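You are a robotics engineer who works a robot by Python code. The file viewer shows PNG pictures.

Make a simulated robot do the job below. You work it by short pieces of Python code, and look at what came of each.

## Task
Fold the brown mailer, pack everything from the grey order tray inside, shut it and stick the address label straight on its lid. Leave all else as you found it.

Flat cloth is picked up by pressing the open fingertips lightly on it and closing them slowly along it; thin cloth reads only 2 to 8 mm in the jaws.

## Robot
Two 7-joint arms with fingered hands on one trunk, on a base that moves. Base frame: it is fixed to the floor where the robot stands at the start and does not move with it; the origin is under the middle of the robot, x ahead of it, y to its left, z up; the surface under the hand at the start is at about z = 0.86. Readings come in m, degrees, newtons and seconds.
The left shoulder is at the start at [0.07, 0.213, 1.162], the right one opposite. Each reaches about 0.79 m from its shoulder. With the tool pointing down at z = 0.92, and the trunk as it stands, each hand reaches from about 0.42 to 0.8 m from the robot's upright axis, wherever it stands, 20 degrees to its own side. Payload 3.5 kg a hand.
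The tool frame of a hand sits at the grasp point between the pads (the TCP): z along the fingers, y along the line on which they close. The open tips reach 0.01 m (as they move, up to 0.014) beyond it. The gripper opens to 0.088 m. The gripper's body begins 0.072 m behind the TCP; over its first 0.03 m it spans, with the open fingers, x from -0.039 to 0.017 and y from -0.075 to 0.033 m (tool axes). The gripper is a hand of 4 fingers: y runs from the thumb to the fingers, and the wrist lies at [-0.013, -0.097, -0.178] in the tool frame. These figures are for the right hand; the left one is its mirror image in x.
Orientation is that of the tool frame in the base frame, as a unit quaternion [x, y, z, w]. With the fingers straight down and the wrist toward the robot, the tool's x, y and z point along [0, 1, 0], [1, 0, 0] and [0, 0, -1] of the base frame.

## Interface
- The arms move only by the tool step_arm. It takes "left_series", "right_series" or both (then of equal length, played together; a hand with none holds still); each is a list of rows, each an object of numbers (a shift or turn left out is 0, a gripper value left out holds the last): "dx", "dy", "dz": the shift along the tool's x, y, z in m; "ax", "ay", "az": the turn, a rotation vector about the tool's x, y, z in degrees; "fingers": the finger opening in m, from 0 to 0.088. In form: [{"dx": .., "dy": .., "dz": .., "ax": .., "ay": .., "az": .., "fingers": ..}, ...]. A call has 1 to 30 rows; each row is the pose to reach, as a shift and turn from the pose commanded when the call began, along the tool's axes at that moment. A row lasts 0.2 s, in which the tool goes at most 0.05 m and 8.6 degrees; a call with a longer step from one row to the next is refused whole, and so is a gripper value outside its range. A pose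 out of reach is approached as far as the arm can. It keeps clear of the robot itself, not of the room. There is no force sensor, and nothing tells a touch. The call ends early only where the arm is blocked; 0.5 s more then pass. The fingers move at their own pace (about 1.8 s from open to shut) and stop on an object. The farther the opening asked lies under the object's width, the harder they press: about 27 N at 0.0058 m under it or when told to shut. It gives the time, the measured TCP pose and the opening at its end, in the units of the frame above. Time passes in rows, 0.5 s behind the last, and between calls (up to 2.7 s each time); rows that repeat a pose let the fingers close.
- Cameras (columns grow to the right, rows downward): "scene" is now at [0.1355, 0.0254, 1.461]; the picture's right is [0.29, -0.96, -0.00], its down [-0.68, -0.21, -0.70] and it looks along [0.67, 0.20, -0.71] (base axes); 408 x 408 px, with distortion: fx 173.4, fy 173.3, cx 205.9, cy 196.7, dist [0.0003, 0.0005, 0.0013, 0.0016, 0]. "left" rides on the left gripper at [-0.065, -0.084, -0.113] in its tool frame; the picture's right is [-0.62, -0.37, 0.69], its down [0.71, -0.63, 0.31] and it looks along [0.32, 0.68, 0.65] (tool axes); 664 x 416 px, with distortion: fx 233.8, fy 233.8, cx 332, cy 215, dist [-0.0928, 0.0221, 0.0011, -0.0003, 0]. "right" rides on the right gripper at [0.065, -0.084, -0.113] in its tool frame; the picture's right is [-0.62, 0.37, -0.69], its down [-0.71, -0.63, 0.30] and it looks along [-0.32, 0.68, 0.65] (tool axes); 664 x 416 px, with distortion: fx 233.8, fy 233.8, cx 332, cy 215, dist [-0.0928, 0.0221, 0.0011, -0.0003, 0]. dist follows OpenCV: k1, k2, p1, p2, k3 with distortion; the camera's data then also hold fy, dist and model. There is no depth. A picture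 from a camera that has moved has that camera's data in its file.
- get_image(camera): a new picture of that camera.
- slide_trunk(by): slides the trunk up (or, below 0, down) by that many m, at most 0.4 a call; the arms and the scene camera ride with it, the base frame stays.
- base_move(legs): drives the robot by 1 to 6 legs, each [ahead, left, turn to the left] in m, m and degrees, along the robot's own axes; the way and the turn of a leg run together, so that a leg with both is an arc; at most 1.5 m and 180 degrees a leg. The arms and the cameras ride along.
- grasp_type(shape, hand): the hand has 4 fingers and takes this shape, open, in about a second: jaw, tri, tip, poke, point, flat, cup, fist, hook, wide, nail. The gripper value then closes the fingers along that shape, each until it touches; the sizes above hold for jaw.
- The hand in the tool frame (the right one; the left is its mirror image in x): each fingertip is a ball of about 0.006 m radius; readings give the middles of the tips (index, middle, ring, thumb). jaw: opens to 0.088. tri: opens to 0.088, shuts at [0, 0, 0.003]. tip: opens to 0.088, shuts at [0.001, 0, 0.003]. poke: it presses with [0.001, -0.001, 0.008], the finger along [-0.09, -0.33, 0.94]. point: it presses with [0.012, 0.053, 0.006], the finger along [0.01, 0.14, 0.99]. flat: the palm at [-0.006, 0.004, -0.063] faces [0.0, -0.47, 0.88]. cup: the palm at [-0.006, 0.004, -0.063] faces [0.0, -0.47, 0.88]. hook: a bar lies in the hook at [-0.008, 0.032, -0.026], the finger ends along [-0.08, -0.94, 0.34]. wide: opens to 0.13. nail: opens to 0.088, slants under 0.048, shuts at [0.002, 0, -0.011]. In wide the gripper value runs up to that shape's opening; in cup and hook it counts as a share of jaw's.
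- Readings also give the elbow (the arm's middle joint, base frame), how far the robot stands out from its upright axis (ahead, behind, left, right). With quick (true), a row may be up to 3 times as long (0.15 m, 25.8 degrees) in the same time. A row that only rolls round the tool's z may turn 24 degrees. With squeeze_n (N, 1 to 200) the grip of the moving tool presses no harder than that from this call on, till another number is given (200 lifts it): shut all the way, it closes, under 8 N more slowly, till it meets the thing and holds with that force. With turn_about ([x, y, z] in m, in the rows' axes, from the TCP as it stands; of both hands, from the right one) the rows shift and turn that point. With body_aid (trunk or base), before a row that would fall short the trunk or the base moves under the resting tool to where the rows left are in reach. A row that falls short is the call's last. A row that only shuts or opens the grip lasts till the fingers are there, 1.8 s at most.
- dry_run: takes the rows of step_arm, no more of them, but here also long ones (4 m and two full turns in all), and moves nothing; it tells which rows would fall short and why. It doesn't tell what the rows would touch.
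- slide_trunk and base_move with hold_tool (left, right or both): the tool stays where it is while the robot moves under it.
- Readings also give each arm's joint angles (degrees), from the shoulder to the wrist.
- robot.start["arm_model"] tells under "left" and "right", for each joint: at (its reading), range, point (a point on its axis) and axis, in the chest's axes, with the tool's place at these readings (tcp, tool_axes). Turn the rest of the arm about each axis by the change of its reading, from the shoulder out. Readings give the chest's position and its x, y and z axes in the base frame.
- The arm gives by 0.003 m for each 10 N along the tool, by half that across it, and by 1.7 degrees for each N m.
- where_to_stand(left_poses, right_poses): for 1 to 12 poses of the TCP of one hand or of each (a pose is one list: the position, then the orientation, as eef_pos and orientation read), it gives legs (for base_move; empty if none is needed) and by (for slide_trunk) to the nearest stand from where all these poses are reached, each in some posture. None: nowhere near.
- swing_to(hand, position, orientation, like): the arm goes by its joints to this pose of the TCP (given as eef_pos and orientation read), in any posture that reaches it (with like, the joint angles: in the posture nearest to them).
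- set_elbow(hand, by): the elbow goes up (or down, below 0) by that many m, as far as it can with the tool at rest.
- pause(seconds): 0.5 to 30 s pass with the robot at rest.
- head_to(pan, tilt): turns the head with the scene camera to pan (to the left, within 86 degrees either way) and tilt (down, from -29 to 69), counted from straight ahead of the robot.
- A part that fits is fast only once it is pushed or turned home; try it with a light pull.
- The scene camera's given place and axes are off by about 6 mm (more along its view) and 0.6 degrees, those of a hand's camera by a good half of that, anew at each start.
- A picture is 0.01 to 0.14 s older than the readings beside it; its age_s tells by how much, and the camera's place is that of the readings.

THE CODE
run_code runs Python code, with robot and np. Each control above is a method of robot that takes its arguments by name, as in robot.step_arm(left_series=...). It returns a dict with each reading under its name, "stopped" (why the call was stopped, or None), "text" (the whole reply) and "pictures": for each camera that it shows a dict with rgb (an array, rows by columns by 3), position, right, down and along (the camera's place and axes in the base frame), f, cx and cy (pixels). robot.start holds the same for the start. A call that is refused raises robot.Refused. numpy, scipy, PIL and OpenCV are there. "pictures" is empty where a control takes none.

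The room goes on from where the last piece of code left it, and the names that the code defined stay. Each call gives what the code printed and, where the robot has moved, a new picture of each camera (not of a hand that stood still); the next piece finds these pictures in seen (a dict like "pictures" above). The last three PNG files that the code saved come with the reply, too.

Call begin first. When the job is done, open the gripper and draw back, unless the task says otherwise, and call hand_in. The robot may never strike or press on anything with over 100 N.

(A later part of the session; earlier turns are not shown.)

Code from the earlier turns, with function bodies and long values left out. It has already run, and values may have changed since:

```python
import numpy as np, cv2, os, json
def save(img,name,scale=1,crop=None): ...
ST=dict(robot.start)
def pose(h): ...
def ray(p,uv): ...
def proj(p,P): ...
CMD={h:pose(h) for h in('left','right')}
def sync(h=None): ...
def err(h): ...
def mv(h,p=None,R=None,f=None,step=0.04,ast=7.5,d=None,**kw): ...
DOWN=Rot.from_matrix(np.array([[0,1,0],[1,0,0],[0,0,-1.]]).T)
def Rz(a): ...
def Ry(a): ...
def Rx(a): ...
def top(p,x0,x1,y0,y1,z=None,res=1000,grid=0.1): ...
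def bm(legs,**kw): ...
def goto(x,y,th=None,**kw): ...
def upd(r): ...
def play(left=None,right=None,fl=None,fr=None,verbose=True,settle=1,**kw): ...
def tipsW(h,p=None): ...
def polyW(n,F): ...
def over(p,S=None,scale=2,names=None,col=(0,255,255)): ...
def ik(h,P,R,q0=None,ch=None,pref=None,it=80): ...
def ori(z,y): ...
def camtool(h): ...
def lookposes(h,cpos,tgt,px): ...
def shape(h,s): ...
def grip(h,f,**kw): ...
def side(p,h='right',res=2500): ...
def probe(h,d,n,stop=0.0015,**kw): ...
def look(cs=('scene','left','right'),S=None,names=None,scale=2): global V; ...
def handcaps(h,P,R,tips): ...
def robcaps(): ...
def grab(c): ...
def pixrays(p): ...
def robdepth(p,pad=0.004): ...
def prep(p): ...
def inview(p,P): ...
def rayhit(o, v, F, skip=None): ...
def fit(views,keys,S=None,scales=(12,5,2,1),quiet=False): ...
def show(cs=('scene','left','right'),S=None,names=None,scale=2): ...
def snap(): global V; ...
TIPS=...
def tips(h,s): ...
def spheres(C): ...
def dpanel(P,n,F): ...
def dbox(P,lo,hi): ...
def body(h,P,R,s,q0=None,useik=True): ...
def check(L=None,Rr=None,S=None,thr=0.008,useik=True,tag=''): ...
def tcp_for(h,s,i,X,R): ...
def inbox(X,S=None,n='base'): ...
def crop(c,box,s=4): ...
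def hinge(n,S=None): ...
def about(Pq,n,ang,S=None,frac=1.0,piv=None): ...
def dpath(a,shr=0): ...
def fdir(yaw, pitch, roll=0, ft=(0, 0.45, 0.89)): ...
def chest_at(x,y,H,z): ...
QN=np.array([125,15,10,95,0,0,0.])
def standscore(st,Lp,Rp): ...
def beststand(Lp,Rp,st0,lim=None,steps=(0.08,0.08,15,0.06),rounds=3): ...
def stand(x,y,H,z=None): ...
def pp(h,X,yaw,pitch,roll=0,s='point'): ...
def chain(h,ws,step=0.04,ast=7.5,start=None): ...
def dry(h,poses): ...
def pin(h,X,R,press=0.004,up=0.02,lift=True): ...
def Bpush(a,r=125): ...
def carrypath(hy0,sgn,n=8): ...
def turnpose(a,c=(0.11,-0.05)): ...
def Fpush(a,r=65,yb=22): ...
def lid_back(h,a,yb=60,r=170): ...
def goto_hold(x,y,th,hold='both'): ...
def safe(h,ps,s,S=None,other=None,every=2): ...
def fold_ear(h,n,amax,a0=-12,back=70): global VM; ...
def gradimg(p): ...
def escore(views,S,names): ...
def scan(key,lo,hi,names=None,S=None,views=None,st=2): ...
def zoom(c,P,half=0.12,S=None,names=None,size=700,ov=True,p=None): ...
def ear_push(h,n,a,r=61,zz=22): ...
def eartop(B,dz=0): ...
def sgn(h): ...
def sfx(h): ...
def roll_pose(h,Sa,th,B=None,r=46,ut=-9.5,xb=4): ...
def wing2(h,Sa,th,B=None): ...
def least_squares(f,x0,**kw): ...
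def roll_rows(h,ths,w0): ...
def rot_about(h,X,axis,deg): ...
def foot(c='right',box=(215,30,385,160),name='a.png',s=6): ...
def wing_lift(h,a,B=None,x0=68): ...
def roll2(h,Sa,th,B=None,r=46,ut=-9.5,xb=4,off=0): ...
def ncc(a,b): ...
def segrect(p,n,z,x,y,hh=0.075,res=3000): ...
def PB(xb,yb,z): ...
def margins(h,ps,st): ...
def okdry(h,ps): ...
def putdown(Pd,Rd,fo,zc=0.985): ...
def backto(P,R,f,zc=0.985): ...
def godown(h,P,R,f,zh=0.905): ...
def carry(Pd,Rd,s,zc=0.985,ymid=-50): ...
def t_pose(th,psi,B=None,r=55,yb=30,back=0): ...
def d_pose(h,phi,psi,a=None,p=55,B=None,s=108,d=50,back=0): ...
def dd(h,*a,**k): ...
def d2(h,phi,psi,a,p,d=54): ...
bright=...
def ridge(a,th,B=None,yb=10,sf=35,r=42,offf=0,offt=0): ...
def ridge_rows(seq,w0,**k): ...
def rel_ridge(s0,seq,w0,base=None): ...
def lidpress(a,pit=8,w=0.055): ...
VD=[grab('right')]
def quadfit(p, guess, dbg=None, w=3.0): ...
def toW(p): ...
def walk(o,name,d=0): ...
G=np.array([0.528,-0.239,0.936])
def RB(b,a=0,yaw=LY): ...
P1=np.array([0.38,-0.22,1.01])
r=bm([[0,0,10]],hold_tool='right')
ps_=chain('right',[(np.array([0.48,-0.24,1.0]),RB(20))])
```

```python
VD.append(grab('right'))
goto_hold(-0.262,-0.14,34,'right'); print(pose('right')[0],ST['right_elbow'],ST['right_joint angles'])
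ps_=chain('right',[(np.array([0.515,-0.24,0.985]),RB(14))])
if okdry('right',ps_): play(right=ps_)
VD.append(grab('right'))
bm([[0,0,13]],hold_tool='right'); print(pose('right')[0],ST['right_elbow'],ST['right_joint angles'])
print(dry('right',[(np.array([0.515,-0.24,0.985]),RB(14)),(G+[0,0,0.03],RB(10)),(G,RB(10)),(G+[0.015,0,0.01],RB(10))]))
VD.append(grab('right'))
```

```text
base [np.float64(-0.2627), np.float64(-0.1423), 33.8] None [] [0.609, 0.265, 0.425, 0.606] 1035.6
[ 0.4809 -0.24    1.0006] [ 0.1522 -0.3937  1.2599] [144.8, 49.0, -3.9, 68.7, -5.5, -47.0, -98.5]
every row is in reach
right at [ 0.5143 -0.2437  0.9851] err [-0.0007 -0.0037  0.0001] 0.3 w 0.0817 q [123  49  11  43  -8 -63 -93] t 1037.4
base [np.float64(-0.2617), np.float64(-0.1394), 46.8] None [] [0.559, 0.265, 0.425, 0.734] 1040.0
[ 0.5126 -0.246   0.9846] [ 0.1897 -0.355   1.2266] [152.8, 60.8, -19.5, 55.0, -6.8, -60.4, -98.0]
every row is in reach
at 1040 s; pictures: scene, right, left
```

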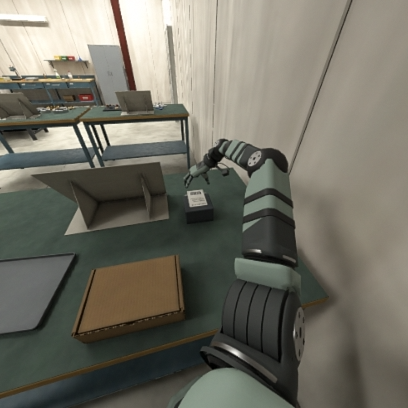

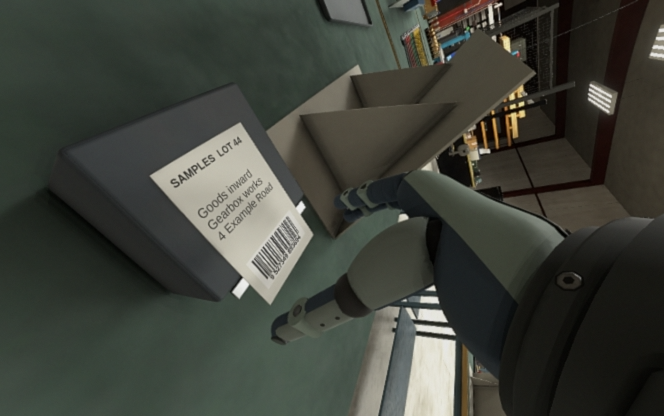

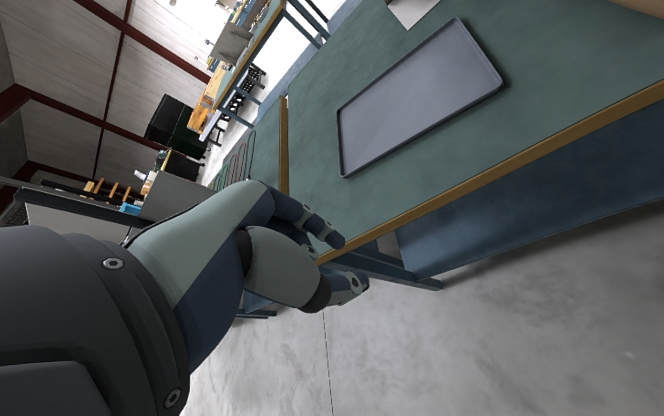

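```python
from scipy.optimize import least_squares
def labc(v):
    x,y,z,yaw,pit,rol,l,w=v; R=Rz(yaw)*Ry(pit)*Rx(rol)
    return np.array([x,y,z])+R.apply([[-l/2,w/2,0],[-l/2,-w/2,0],[l/2,-w/2,0],[l/2,w/2,0]])
LAB=np.array([0.481,-0.2375,0.934,-1.7,0,0,0.116,0.077])
def labq(p,v=None):
    g=proj(p,labc(LAB if v is None else v)); g=quadfit(p,g,w=8); g=quadfit(p,g,w=3); return quadfit(p,g,w=1.5)
def labfit(views,v0,free=range(8)):
    free=list(free); v0=np.array(v0,float)
    def f(a):
        v=v0.copy(); v[free]=a; return np.concatenate([(proj(p,labc(v))-q).ravel() for p,q in views])
    s=least_squares(f,v0[free],x_scale=np.array([.001,.001,.001,.5,.5,.5,.001,.001])[free],loss='soft_l1'); v=v0.copy(); v[free]=s.x
    return v,np.sqrt(np.mean(f(s.x)**2))
VL=[grab('right')]
for P_,R_ in (([0.46,-0.25,1.02],RB(10)),([0.50,-0.24,0.975],RB(10)),([0.528,-0.239,0.96],RB(10))):
    ps_=chain('right',[(np.array(P_),R_)])
    if not okdry('right',ps_): break
    play(right=ps_,settle=2); VL.append(grab('right'))
views=[(p,labq(p)) for p in VL]
for k in(range(8),[0,1,2,3,6,7]): print(labfit(views,LAB,k))
LAB,_=labfit(views,LAB)
for vw in views: print(labfit([vw],LAB,range(6)))
im=cv2.resize(VL[-1]['rgb'],None,fx=3,fy=3,interpolation=cv2.INTER_CUBIC)
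for u in views[-1][1]: cv2.circle(im,tuple(int(a) for a in (u+.5)*3),3,(255,0,0),-1)
for u in proj(VL[-1],tipsW('right')): cv2.circle(im,tuple(int(a) for a in (u+.5)*3),3,(0,255,0),-1)
save(im[200:1150,200:1400],'r.png')
```

```text
every row is in reach
right at [ 0.4625 -0.2522  1.0197] err [ 0.0025 -0.0022 -0.0003] 0.1 w 0.0817 q [170  54 -36  70 -11 -60 -92] t 1044.3
every row is in reach
right at [ 0.5009 -0.2383  0.9778] err [0.0009 0.0017 0.0028] 0.1 w 0.0817 q [151  60 -21  56 -12 -62 -91] t 1046.5
every row is in reach
right at [ 0.5285 -0.2381  0.9611] err [0.0005 0.0009 0.0011] 0.1 w 0.0817 q [131  63  -2  40 -13 -68 -91] t 1047.9
(array([ 0.4788, -0.236 ,  0.9362, -1.8135, -0.2741,  1.3885,  0.1137,  0.0751]), np.float64(1.8918532200119613))
(array([ 0.4789, -0.2357,  0.9359, -1.7841,  0.    ,  0.    ,  0.1139,  0.0761]), np.float64(1.9793100468748743))
(array([ 0.4789, -0.2362,  0.9378, -1.6638,  0.1659,  0.7445,  0.1137,  0.0751]), np.float64(0.1669393125049557))
(array([ 0.4844, -0.2309,  0.9211, -2.9764, -3.7374, 14.1609,  0.1137,  0.0751]), np.float64(1.6072230961156126))
(array([ 0.4784, -0.2359,  0.937 , -1.6778,  0.1748,  0.9178,  0.1137,  0.0751]), np.float64(0.09571155078425428))
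(array([ 0.4788, -0.2364,  0.9355, -1.6925,  0.2204,  0.5706,  0.1137,  0.0751]), np.float64(0.1757819100086748))
at 1048 s; pictures: scene, right, r.png
```

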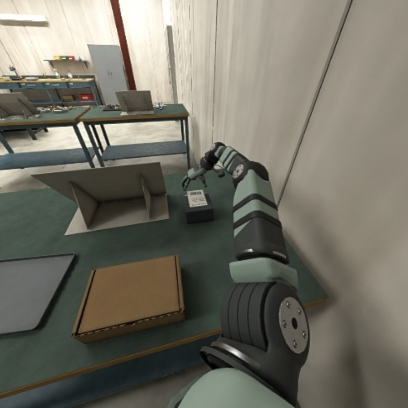

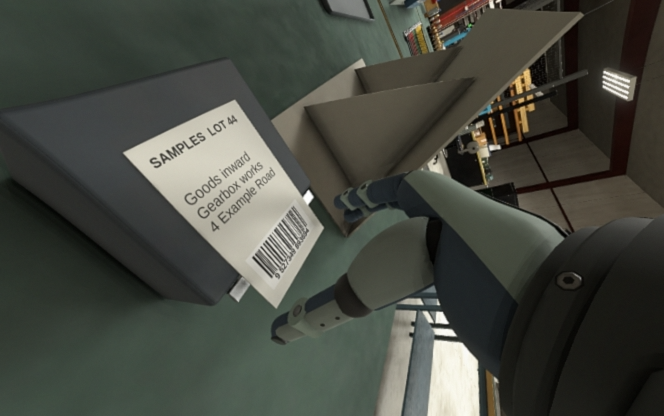

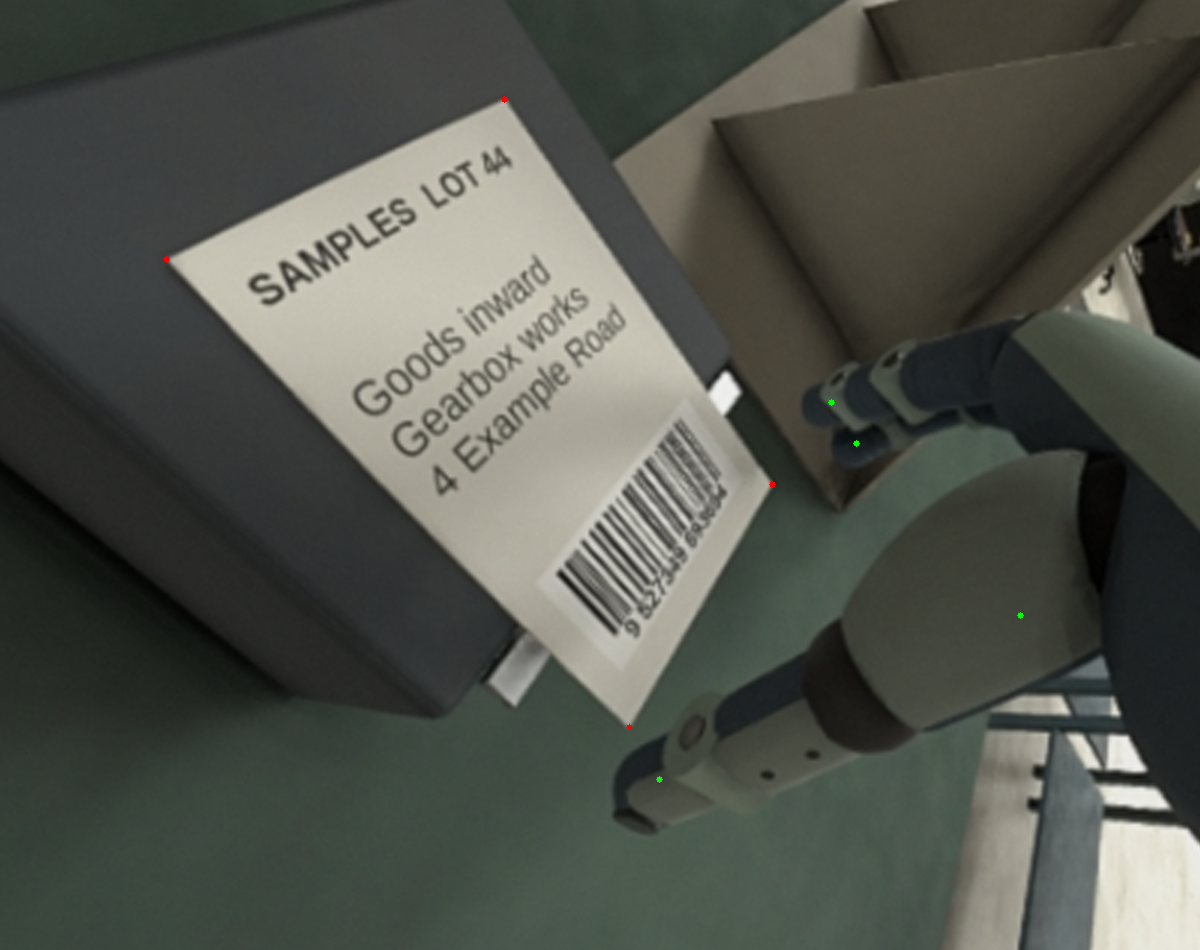

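```python
good=[views[0],views[2],views[3]]
print(labfit(good,LAB))
LAB=np.array([0.4787,-0.2362,0.9362,-1.68,0.2,0.6,0.1137,0.0751])
ta=top(VL[-1],0.48,0.56,-0.31,-0.16,0.934,6000,0.01)
mv('right',[0.523,-0.2375,0.952],RB(10),settle=2)
p=grab('right'); print(labfit([(p,labq(p))],LAB,range(6)))
print(tipsW('right').round(4))
mv('right',[0.523,-0.2375,0.943],RB(10),settle=2)
p=grab('right'); print(tipsW('right').round(4))
def labov(p,v=None,crop=(200,1150,300,1400)):
    im=cv2.resize(p['rgb'],None,fx=3,fy=3,interpolation=cv2.INTER_CUBIC)
    for u in proj(p,labc(LAB if v is None else v)): 
        if np.isfinite(u).all(): cv2.circle(im,tuple(int(a) for a in (u+.5)*3),3,(255,0,0),-1)
    for u in proj(p,tipsW('right')): 
        if np.isfinite(u).all(): cv2.circle(im,tuple(int(a) for a in (u+.5)*3),3,(0,255,0),-1)
    return im[crop[0]:crop[1],crop[2]:crop[3]]
save(ta,'t.png'); save(labov(p),'r.png')
```

```text
(array([ 0.4797, -0.2342,  0.934 , -1.7802,  0.0249,  0.3006,  0.1157,  0.0773]), np.float64(0.7515692182773964))
right at [ 0.5233 -0.2352  0.9539] err [0.0003 0.0023 0.0019] 0.1 w 0.0817 q [134  63  -6  43 -13 -66 -91] t 1050.8
(array([ 0.4806, -0.2362,  0.9359, -1.6094,  0.1774,  0.6538,  0.1137,  0.0751]), np.float64(0.1905570256363233))
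[[ 0.5184 -0.1845  0.9514]
 [ 0.5325 -0.185   0.9513]
 [ 0.5365 -0.2419  1.0041]
 [ 0.522  -0.2854  0.9527]]
right at [ 0.5247 -0.2371  0.9439] err [0.0017 0.0004 0.0009] 0.1 w 0.0817 q [131  64  -4  43 -14 -65 -91] t 1053.6
[[ 0.5198 -0.1864  0.9414]
 [ 0.5339 -0.1869  0.9413]
 [ 0.5379 -0.2438  0.9941]
 [ 0.5234 -0.2873  0.9427]]
at 1054 s; pictures: scene, right, t.png, r.png
```

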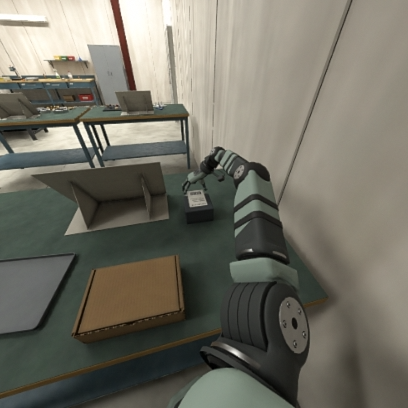

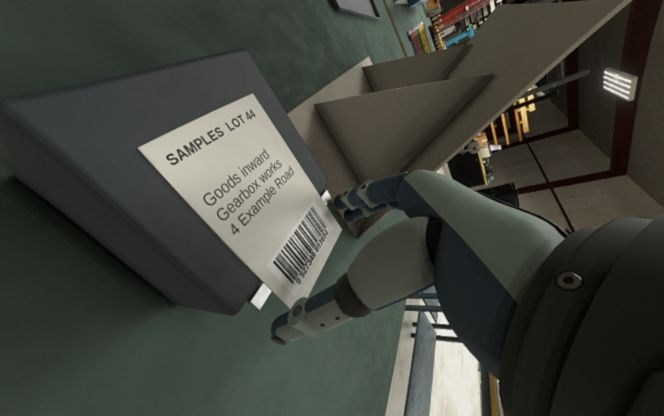

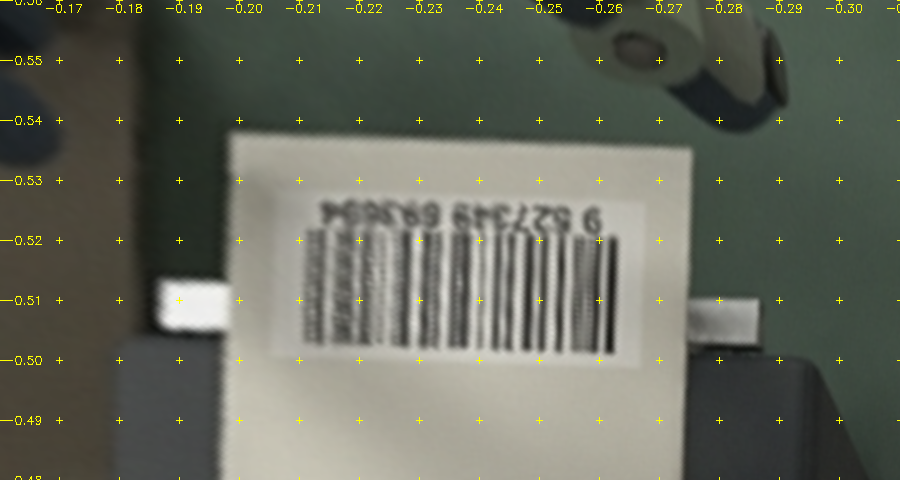

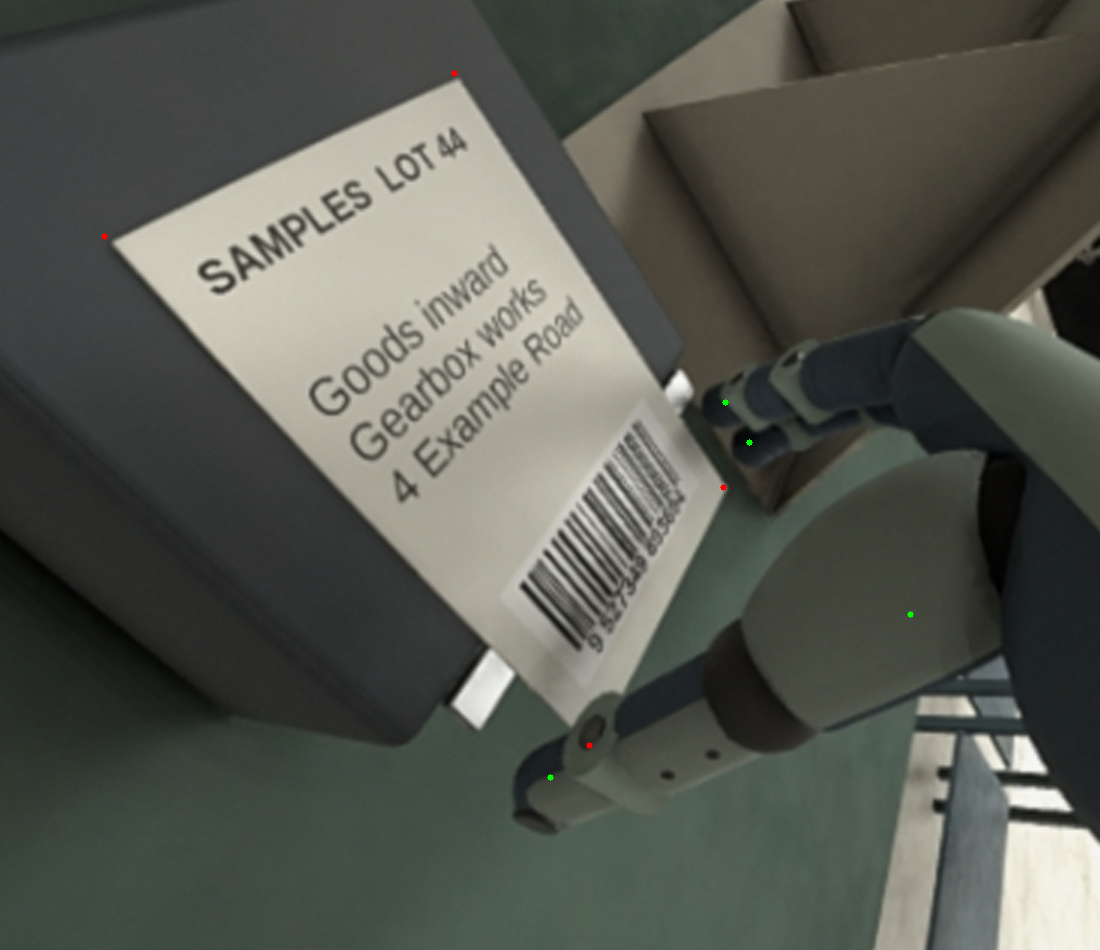

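```python
LAB=np.array([0.4803,-0.2355,0.9345,-1.7,0.1,0.4,0.1155,0.0768])
mv('right',[0.5235,-0.2372,0.9335],RB(10),settle=2)
p0=grab('right'); print(tipsW('right').round(4))
r=grip('right',0.0,squeeze_n=4); print(ST['right_gripper_width'],ST['right_fingertips'],tipsW('right').round(4),err('right'))
p=grab('right')
save(labov(p0),'a.png'); save(labov(p),'r.png')
```

```text
right at [ 0.5237 -0.2377  0.9351] err [ 0.0002 -0.0005  0.0016] 0.1 w 0.0817 q [130  64  -3  43 -14 -64 -92] t 1056.7
[[ 0.5187 -0.187   0.9326]
 [ 0.5328 -0.1875  0.9325]
 [ 0.5369 -0.2444  0.9853]
 [ 0.5223 -0.2878  0.9339]]
right at [ 0.5237 -0.2373  0.9351] err [ 0.0002 -0.0001  0.0016] 0.1 w 0.0687 q [130  64  -3  43 -14 -64 -92] t 1058.1
0.0687 [[0.0074, 0.042, 0.0029], [-0.007, 0.0401, 0.0038], [-0.0211, -0.0061, -0.0481], [-0.0003, -0.0414, 0.0021]] [[ 0.5182 -0.1951  0.931 ]
 [ 0.5324 -0.1974  0.9326]
 [ 0.536  -0.2438  0.9861]
 [ 0.5232 -0.2787  0.933 ]] (array([ 0.0002, -0.0001,  0.0016]), np.float64(0.05294137053188154))
at 1058 s; pictures: scene, right, a.png, r.png
```

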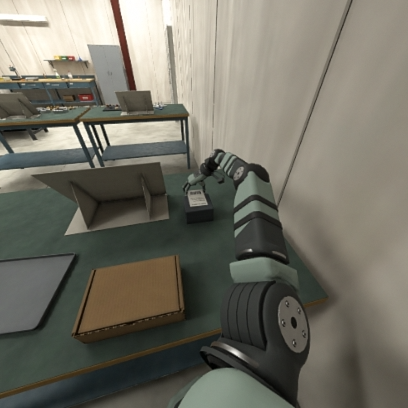

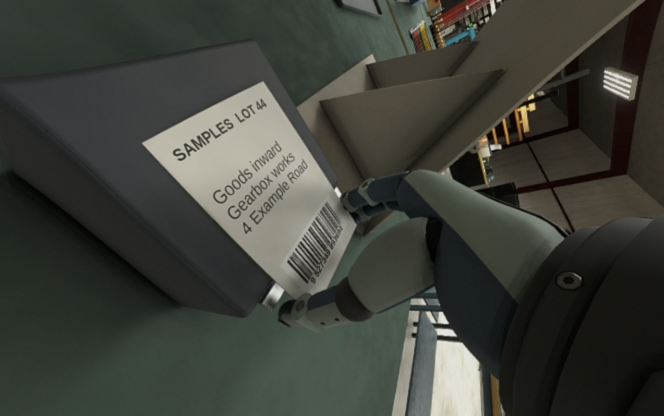

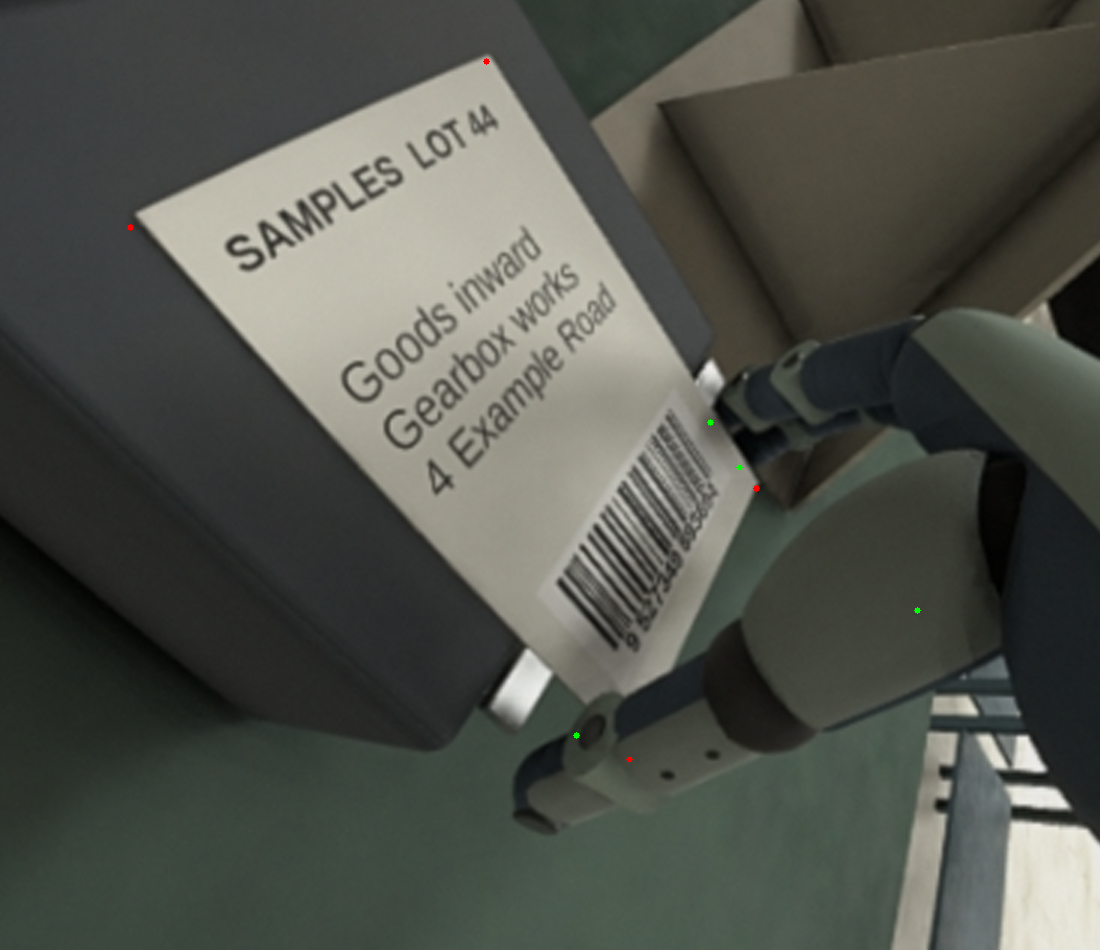

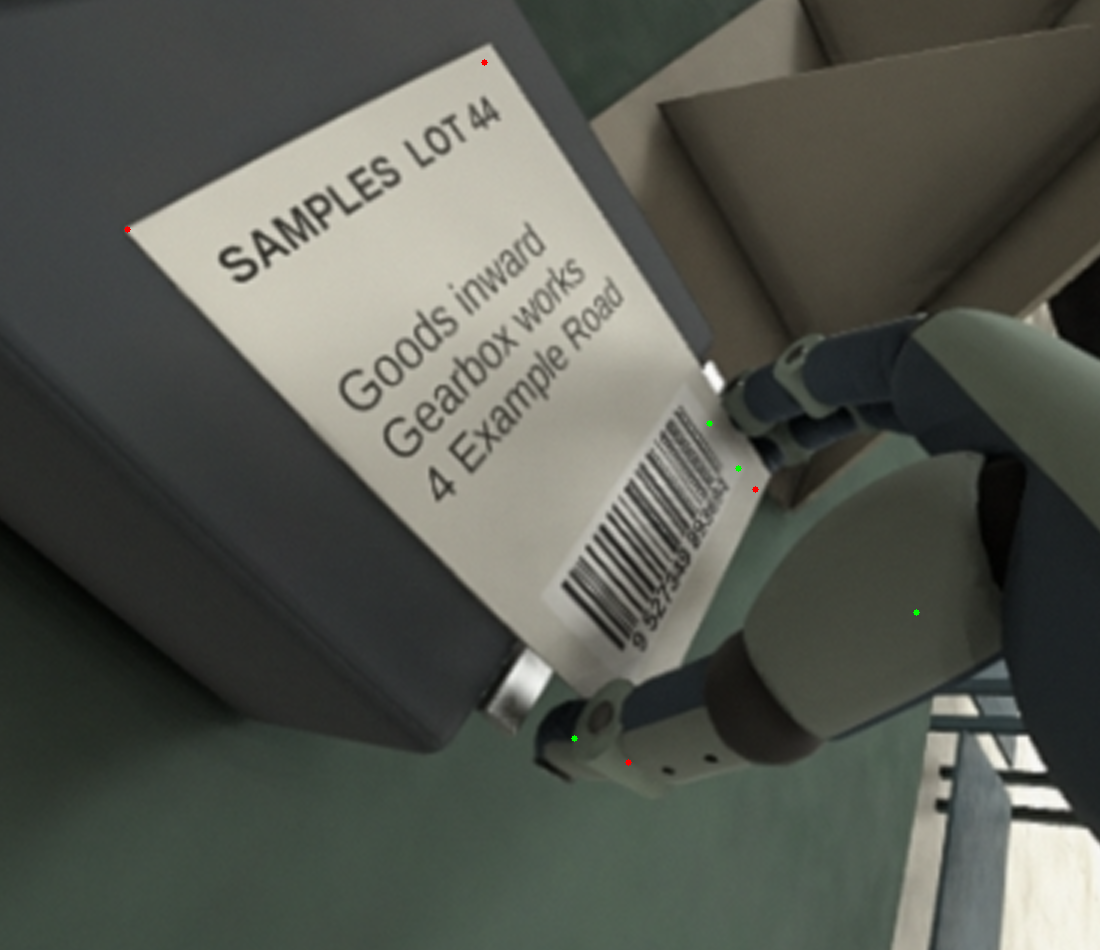

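```python
from scipy.ndimage import map_coordinates
def edgefit(p,v0,free=range(6),skip=None,ws=(10,4,2,1.5),dbg=False):
    # fit label pose to its edges; skip(edge i, s)->True to leave out
    v=np.array(v0,float); free=list(free); g=p['rgb'].astype(float).mean(2)
    for w in ws:
        C=labc(v); cu=proj(p,[C.mean(0)])[0]; obs=[]
        for i in range(4):
            a,b=C[i],C[(i+1)%4]
            for s in np.linspace(0.06,0.94,30):
                if skip and skip(i,s): continue
                u,u2=proj(p,[a+(b-a)*s,a+(b-a)*(s+0.01)])
                if not np.isfinite(u).all() or u[0]<w+1 or u[1]<w+1 or u[0]>g.shape[1]-w-2 or u[1]>g.shape[0]-w-2: continue
                t=(u2-u)/np.linalg.norm(u2-u); n=np.array([t[1],-t[0]]); n*=np.sign(n@(u-cu))
                ds=np.linspace(-w,w,int(w*12)+1); val=map_coordinates(g,[u[1]+n[1]*ds,u[0]+n[0]*ds],order=3,mode='nearest'); dv=-np.gradient(val,ds); j=dv.argmax()
                if dv[j]>8: obs.append((i,u+n*ds[j]))
        I=np.array([o[0] for o in obs]); rs=ray(p,[o[1] for o in obs]); o=np.array(p['position'])
        def f(x):
            vv=v.copy(); vv[free]=x; C=labc(vv)-o; N=np.cross(C,np.roll(C,-1,0)); N/=np.linalg.norm(N,axis=1,keepdims=True); return (rs*N[I]).sum(1)*p['f']
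        s_=least_squares(f,v[free],x_scale=np.array([.001,.001,.001,.5,.5,.5,.001,.001])[free],loss='cauchy',f_scale=0.5); v[free]=s_.x
    e=np.abs(f(s_.x)); 
    return v,(np.bincount(I,minlength=4).tolist(),round(float(np.median(e)),2),round(float((e<0.7).mean()),2))
sk=lambda i,s:(i==1 and s>0.8) or (i==2 and s<0.35) or (i==3 and s<0.3)
v0,e0=edgefit(p0,LAB,skip=sk); print(v0.round(4),e0); print(labc(v0).round(4))
v1,e1=edgefit(p,v0,skip=sk); print(v1.round(4),e1); print(labc(v1).round(4))
upd(robot.pause(seconds=1.0)); p=grab('right'); print(ST['right_gripper_width'],ST['right_fingertips'])
v2,e2=edgefit(p,v1,skip=sk); print(v2.round(4),e2); print(labc(v2).round(4))
save(labov(p,v2),'r.png'); save(bright(p['rgb']),'a.png',8,(260,160,410,350))
```

```text
[ 0.4793 -0.2343  0.9351 -1.8445 -0.0097  0.4796  0.1155  0.0768] ([30, 25, 20, 22], 0.01, 0.98)
[[ 0.4228 -0.194   0.9354]
 [ 0.4203 -0.2708  0.9347]
 [ 0.5358 -0.2745  0.9347]
 [ 0.5383 -0.1977  0.9354]]
[ 0.4793 -0.2345  0.9371 -0.3527 -0.3744  3.2602  0.1155  0.0768] ([30, 25, 20, 22], 0.01, 0.98)
[[ 0.4218 -0.1958  0.9389]
 [ 0.4213 -0.2725  0.9346]
 [ 0.5368 -0.2732  0.9353]
 [ 0.5373 -0.1966  0.9397]]
0.0698 [[0.0073, 0.0423, 0.003], [-0.007, 0.0401, 0.0038], [-0.0216, -0.005, -0.0516], [-0.0002, -0.0405, 0.0025]]
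[ 0.4793 -0.2346  0.9373 -0.3842 -0.2443  3.4412  0.1155  0.0768] ([30, 25, 20, 21], 0.01, 0.98)
[[ 0.4218 -0.1959  0.9393]
 [ 0.4213 -0.2725  0.9347]
 [ 0.5368 -0.2733  0.9352]
 [ 0.5373 -0.1966  0.9398]]
at 1059 s; pictures: scene, r.png, a.png
```

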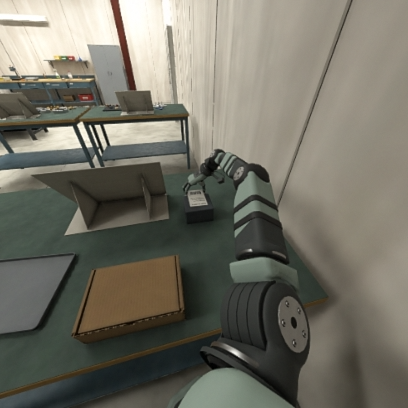

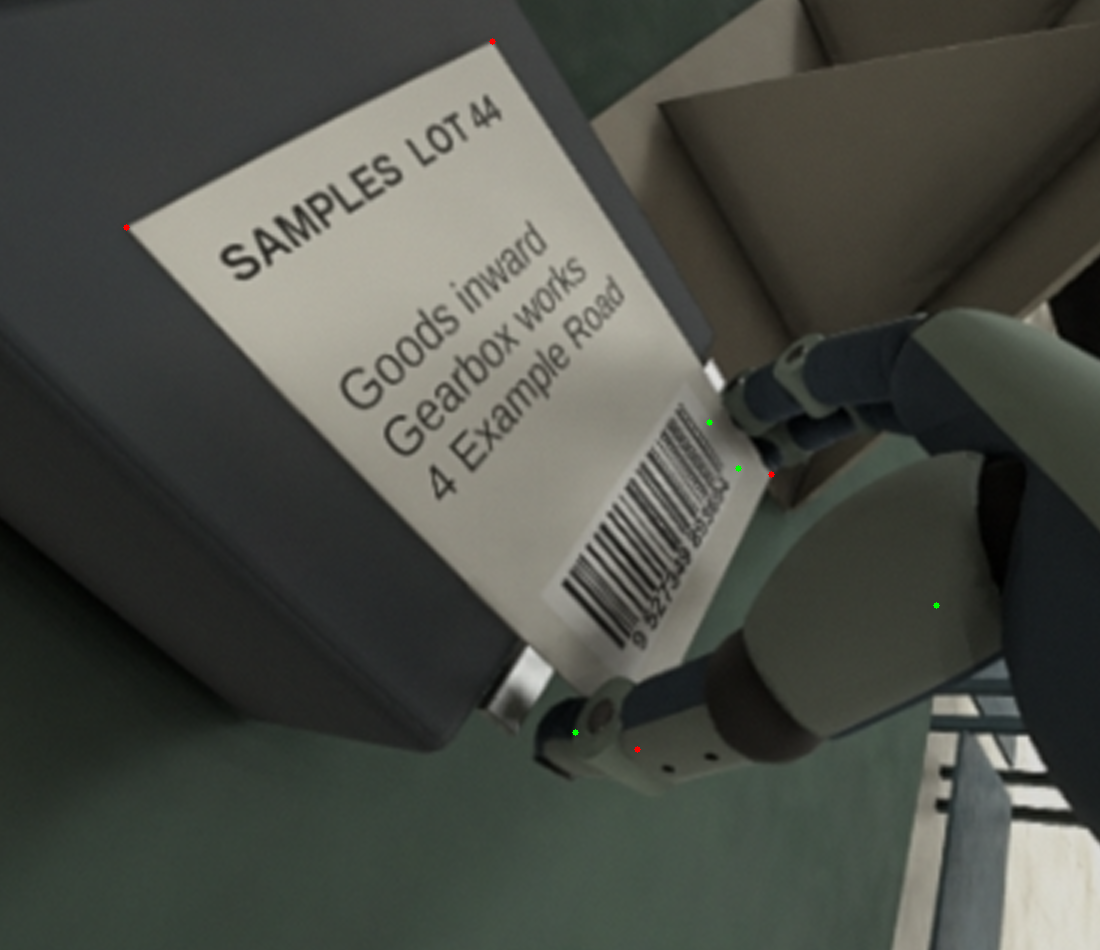

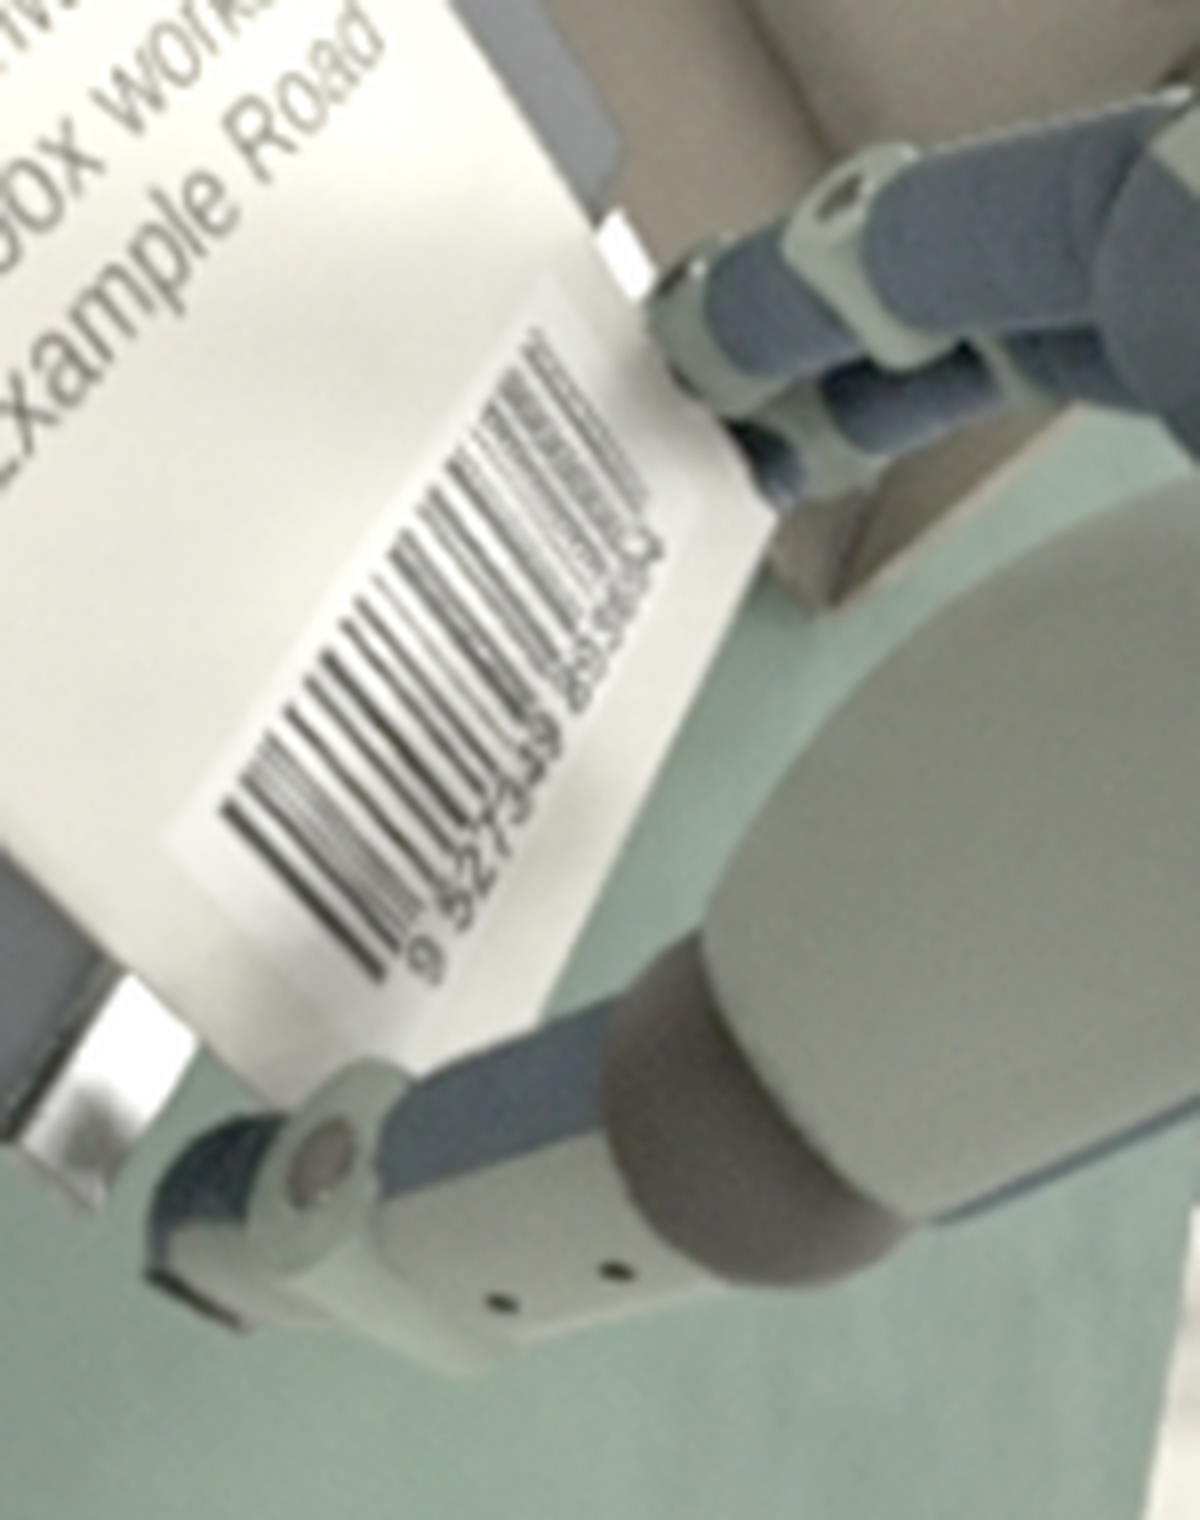

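```python
def lab2tool(v,pz=None):
    P,R=pz or pose('right'); Rl=Rz(v[3])*Ry(v[4])*Rx(v[5]); return R.inv().apply(v[:3]-P),R.inv()*Rl
def tool2lab(T,pz=None):
    P,R=pz or pose('right'); e=(R*T[1]).as_euler('ZYX',degrees=True); return np.r_[P+R.apply(T[0]),e,LAB[6:]]
LT=lab2tool(v2); print(LT[0],LT[1].as_euler('ZYX',degrees=True))
def labcheck(verbose=True):
    global LT
    p=grab('right'); v,e=edgefit(p,tool2lab(LT),skip=sk); T=lab2tool(v)
    if verbose: print('lab',v[:6].round(4),e,'in tool',T[0].round(4),'chg',((T[0]-LT[0])*1000).round(1),(LT[1].inv()*T[1]).as_rotvec(degrees=True).round(1),'w',ST['right_gripper_width'])
    return p,v,T,e
mv('right',d=[0.001,0,0.008],step=0.003,settle=2)
p,v,T,e=labcheck()
if np.linalg.norm(T[0]-LT[0])<0.003:
    mv('right',d=[0,0,0.02],step=0.005,settle=2)
    p,v,T,e=labcheck()
save(labov(p,v),'r.png')
```

```text
[ 0.0434  0.0016 -0.0099] [ 178.6884   -9.7503 -176.3785]
right at [ 0.5248 -0.2359  0.9413] err [ 0.0003  0.0013 -0.0002] 0.1 w 0.0696 q [130  64  -2  42 -14 -65 -91] t 1060.1
lab [ 0.4808 -0.2338  0.9411 -0.2332 -4.152   3.8695] ([30, 25, 20, 22], 0.03, 1.0) in tool [ 0.0434  0.0008 -0.0075] chg [ 0.  -0.8  2.5] [ 0.4 -3.9  0.4] w 0.0696
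right at [ 0.5259 -0.2371  0.9624] err [0.0014 0.0001 0.0009] 0.1 w 0.0695 q [134  63  -5  42 -14 -67 -90] t 1061.4
lab [ 0.4816 -0.2352  0.9583 -0.1605 -7.7617  4.1408] ([30, 25, 20, 22], 0.13, 1.0) in tool [ 0.0444  0.0006 -0.0037] chg [ 1.  -1.   6.3] [ 0.7 -7.5  0.7] w 0.0695
at 1061 s; pictures: scene, right, r.png
```

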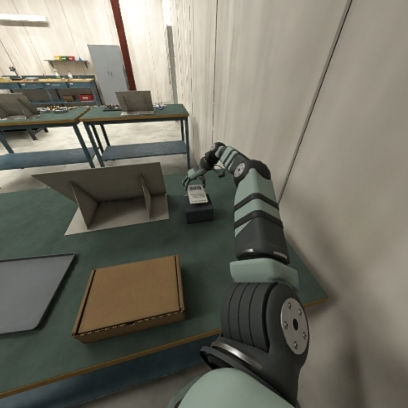

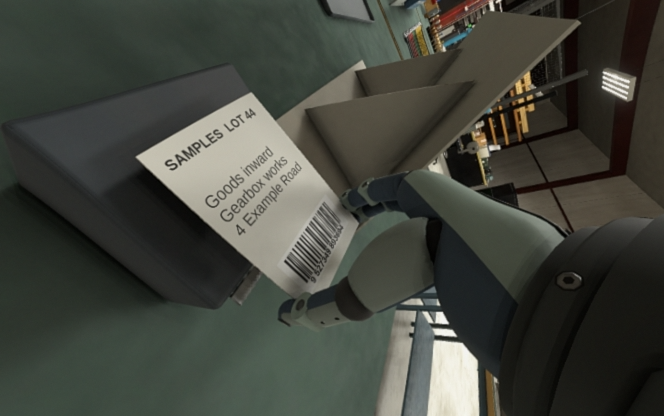

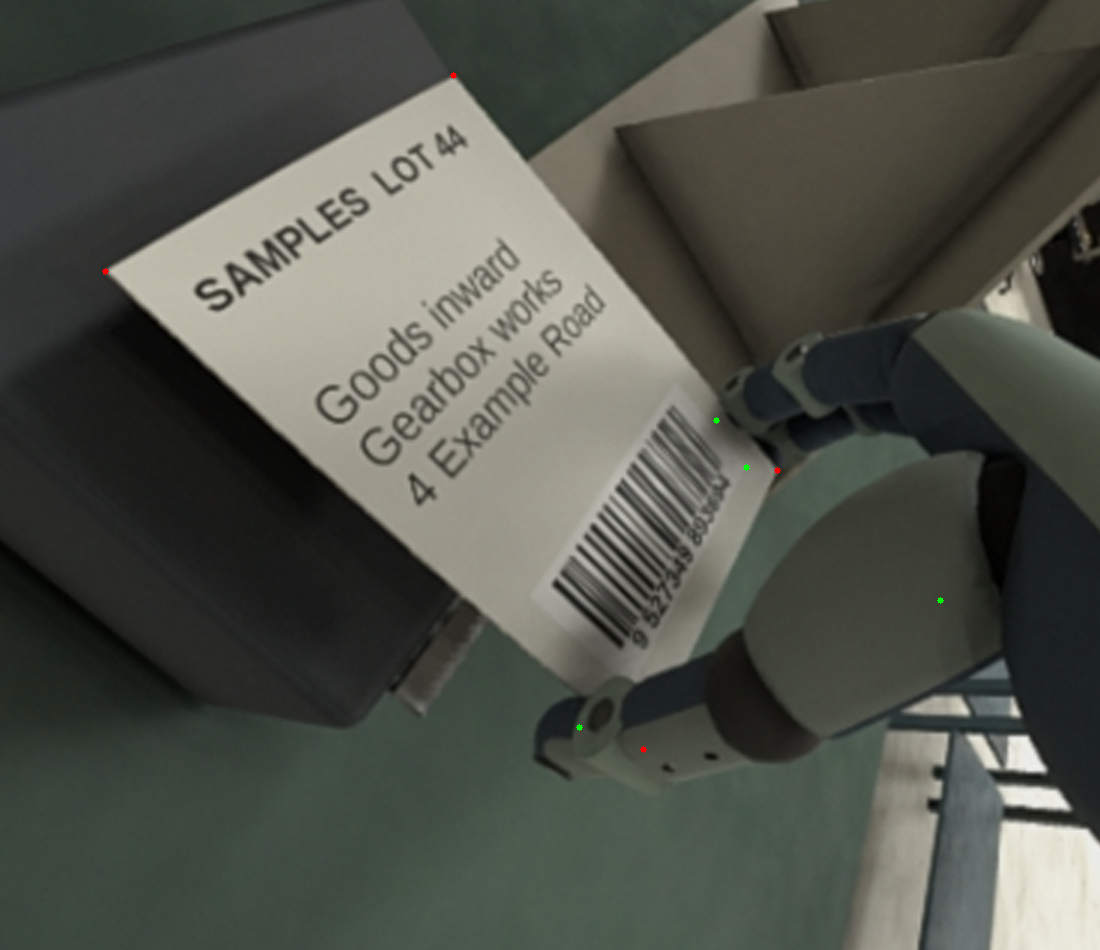

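```python
LT=T
for i in range(3):
    upd(robot.pause(seconds=2.5)); p,v,T,e=labcheck(); print(ST['clock'],ST['right_fingertips'])
```

```text
lab [ 0.4818 -0.2354  0.9575 -0.1886 -8.3775  4.5126] ([30, 25, 20, 22], 0.12, 1.0) in tool [ 0.0444  0.0004 -0.003 ] chg [-0.  -0.2  0.7] [ 0.4 -0.6  0. ] w 0.0711
1063.9 [[0.0071, 0.0419, 0.003], [-0.0074, 0.0392, 0.002], [-0.0216, -0.005, -0.0516], [-0.0002, -0.0405, 0.0025]]
lab [ 0.4817 -0.2353  0.9575 -0.2673 -8.9752  3.9145] ([30, 25, 20, 22], 0.13, 1.0) in tool [ 0.0444  0.0005 -0.003 ] chg [ 0.  -0.   0.7] [-0.2 -1.2 -0. ] w 0.0675
1066.4 [[0.0071, 0.0419, 0.003], [-0.0074, 0.0392, 0.002], [-0.0216, -0.005, -0.0516], [-0.0003, -0.0408, 0.0026]]
lab [ 0.4818 -0.2354  0.9574 -0.3084 -8.7974  4.2905] ([30, 25, 20, 22], 0.12, 1.0) in tool [ 0.0444  0.0004 -0.0028] chg [ 0.  -0.2  0.8] [ 0.1 -1.  -0.1] w 0.0697
1068.9 [[0.0071, 0.0419, 0.003], [-0.0074, 0.0392, 0.002], [-0.0216, -0.005, -0.0516], [-0.0001, -0.0413, 0.0033]]
at 1069 s; pictures: scene
```

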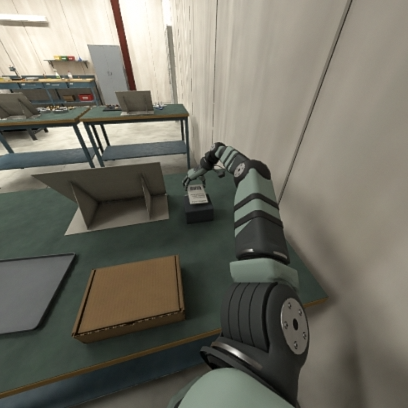

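```python
LT=T
def tcp_for_lab(c,yaw,pit=0,rol=0,T=None):
    T=T or LT; Rl=Rz(yaw)*Ry(pit)*Rx(rol); R=Rl*T[1].inv(); return np.array(c,float)-R.apply(T[0]),R
Pf,Rf=tcp_for_lab([0.128,-0.014,0.945],178.8,-6); print(Pf,Rf.as_matrix().round(2))
res=[]
for H in(20,0,-15,-30,-45):
    for x in(-0.28,-0.38):
        for y in(0.0,0.15,0.3,0.45):
            for z in (1.12,1.22):
                ch=chest_at(x,y,H,z); q,e,m=ik('right',Pf,Rf,QN.copy(),ch,it=50); res.append((round(m-2000*e),H,x,y,z,q.round().astype(int).tolist()))
res.sort(key=lambda a:-a[0]); [print(a) for a in res[:16]]
print(ST['robot x, y, heading'],ST['chest position'],pose('left')[0])
```

```text
[ 0.0837 -0.0115  0.9479] [[ 0.99 -0.05 -0.12]
 [-0.04 -1.    0.08]
 [-0.13 -0.07 -0.99]]
(39, 0, -0.38, 0.45, 1.22, [123, 18, -3, 88, 45, -23, 51])
(34, 0, -0.38, 0.45, 1.12, [136, 14, -8, 90, 47, -33, 45])
(32, 20, -0.38, 0.15, 1.22, [129, 10, 14, 112, 52, -31, 92])
(31, 20, -0.38, 0.45, 1.22, [139, 37, -28, 102, 39, -13, 52])
(31, -15, -0.28, 0.45, 1.22, [126, 8, 6, 101, 45, -17, 56])
(30, 0, -0.28, 0.45, 1.22, [134, 22, -9, 114, 42, -8, 58])
(29, 20, -0.38, 0.3, 1.22, [135, 23, -8, 115, 46, -18, 74])
(28, -15, -0.28, 0.45, 1.12, [141, 5, 4, 103, 46, -28, 49])
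(27, 0, -0.38, 0.3, 1.22, [124, 4, 12, 97, 52, -28, 69])
(25, 0, -0.38, 0.3, 1.12, [138, 2, 10, 99, 53, -39, 62])
(24, 20, -0.38, 0.15, 1.12, [146, 7, 12, 115, 55, -44, 84])
(23, -15, -0.38, 0.45, 1.22, [113, 0, 6, 69, 49, -33, 45])
(21, 20, -0.28, 0.0, 1.12, [143, -2, 43, 117, 58, -55, 112])
(21, 0, -0.28, 0.3, 1.22, [133, 7, 12, 123, 47, -16, 83])
(21, -15, -0.38, 0.45, 1.12, [125, -2, 3, 71, 51, -42, 39])
(20, 20, -0.28, 0.0, 1.22, [124, -3, 42, 114, 59, -40, 117])
[np.float64(-0.2617), np.float64(-0.1395), 46.7] [-0.2604 -0.1431  1.1208] [-0.1344  0.4453  1.0817]
at 1069 s; pictures: none, as the robot has not moved
```

```python
upd(robot.slide_trunk(by=0.09)); sync(); print(ST['chest position'],pose('right')[0])
p,v,T,e=labcheck()
def RY(yaw,b=0): return Rz(yaw)*Ry(-b)*Rz(90)*DOWN   # yaw 0: fingers on the left; -90: DOWN; -180: fingers on the right
ws=[(np.array([0.40,-0.21,1.02]),RY(-8,6)),(np.array([0.30,-0.10,1.0]),RY(-20,2))]
ps_=chain('right',ws,step=0.02,ast=4)
safe('right',ps_,'tri88',every=4)
if okdry('right',ps_): play(right=ps_)
p,v,T,e=labcheck(); print(ST['right_elbow'])
```

```text
[-0.2598 -0.1426  1.2103] [ 0.524  -0.2371  1.0513]
lab [ 0.4801 -0.2351  1.048  -0.2557 -8.6095  4.1706] ([30, 24, 20, 22], 0.11, 1.0) in tool [ 0.0439  0.0007 -0.0044] chg [-0.5  0.3 -1.6] [-0.1  0.2  0. ] w 0.0697
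[ 0.5063 -0.2332  1.0468] R 
[ 0.4354 -0.2177  1.0289] R 
[ 0.375  -0.1825  1.015 ] R 
[ 0.325  -0.1275  1.005 ] R 
[ 0.3 -0.1  1. ] R 
every row is in reach
right at [ 0.3005 -0.0991  1.0022] err [0.0005 0.0009 0.0022] 0.1 w 0.0697 q [156  29 -37 122 -28  -5 -64] t 1074.6
lab [  0.2599  -0.0839   1.0034 -18.5448  -2.2168   4.8364] ([30, 25, 16, 22], 0.02, 0.98) in tool [ 0.0433  0.0004 -0.0027] chg [-1.1  0.   0.1] [ 0.4 -1.3  0.2] w 0.0697
[ 0.1364 -0.2589  1.4303]
at 1075 s; pictures: scene, right, left
```

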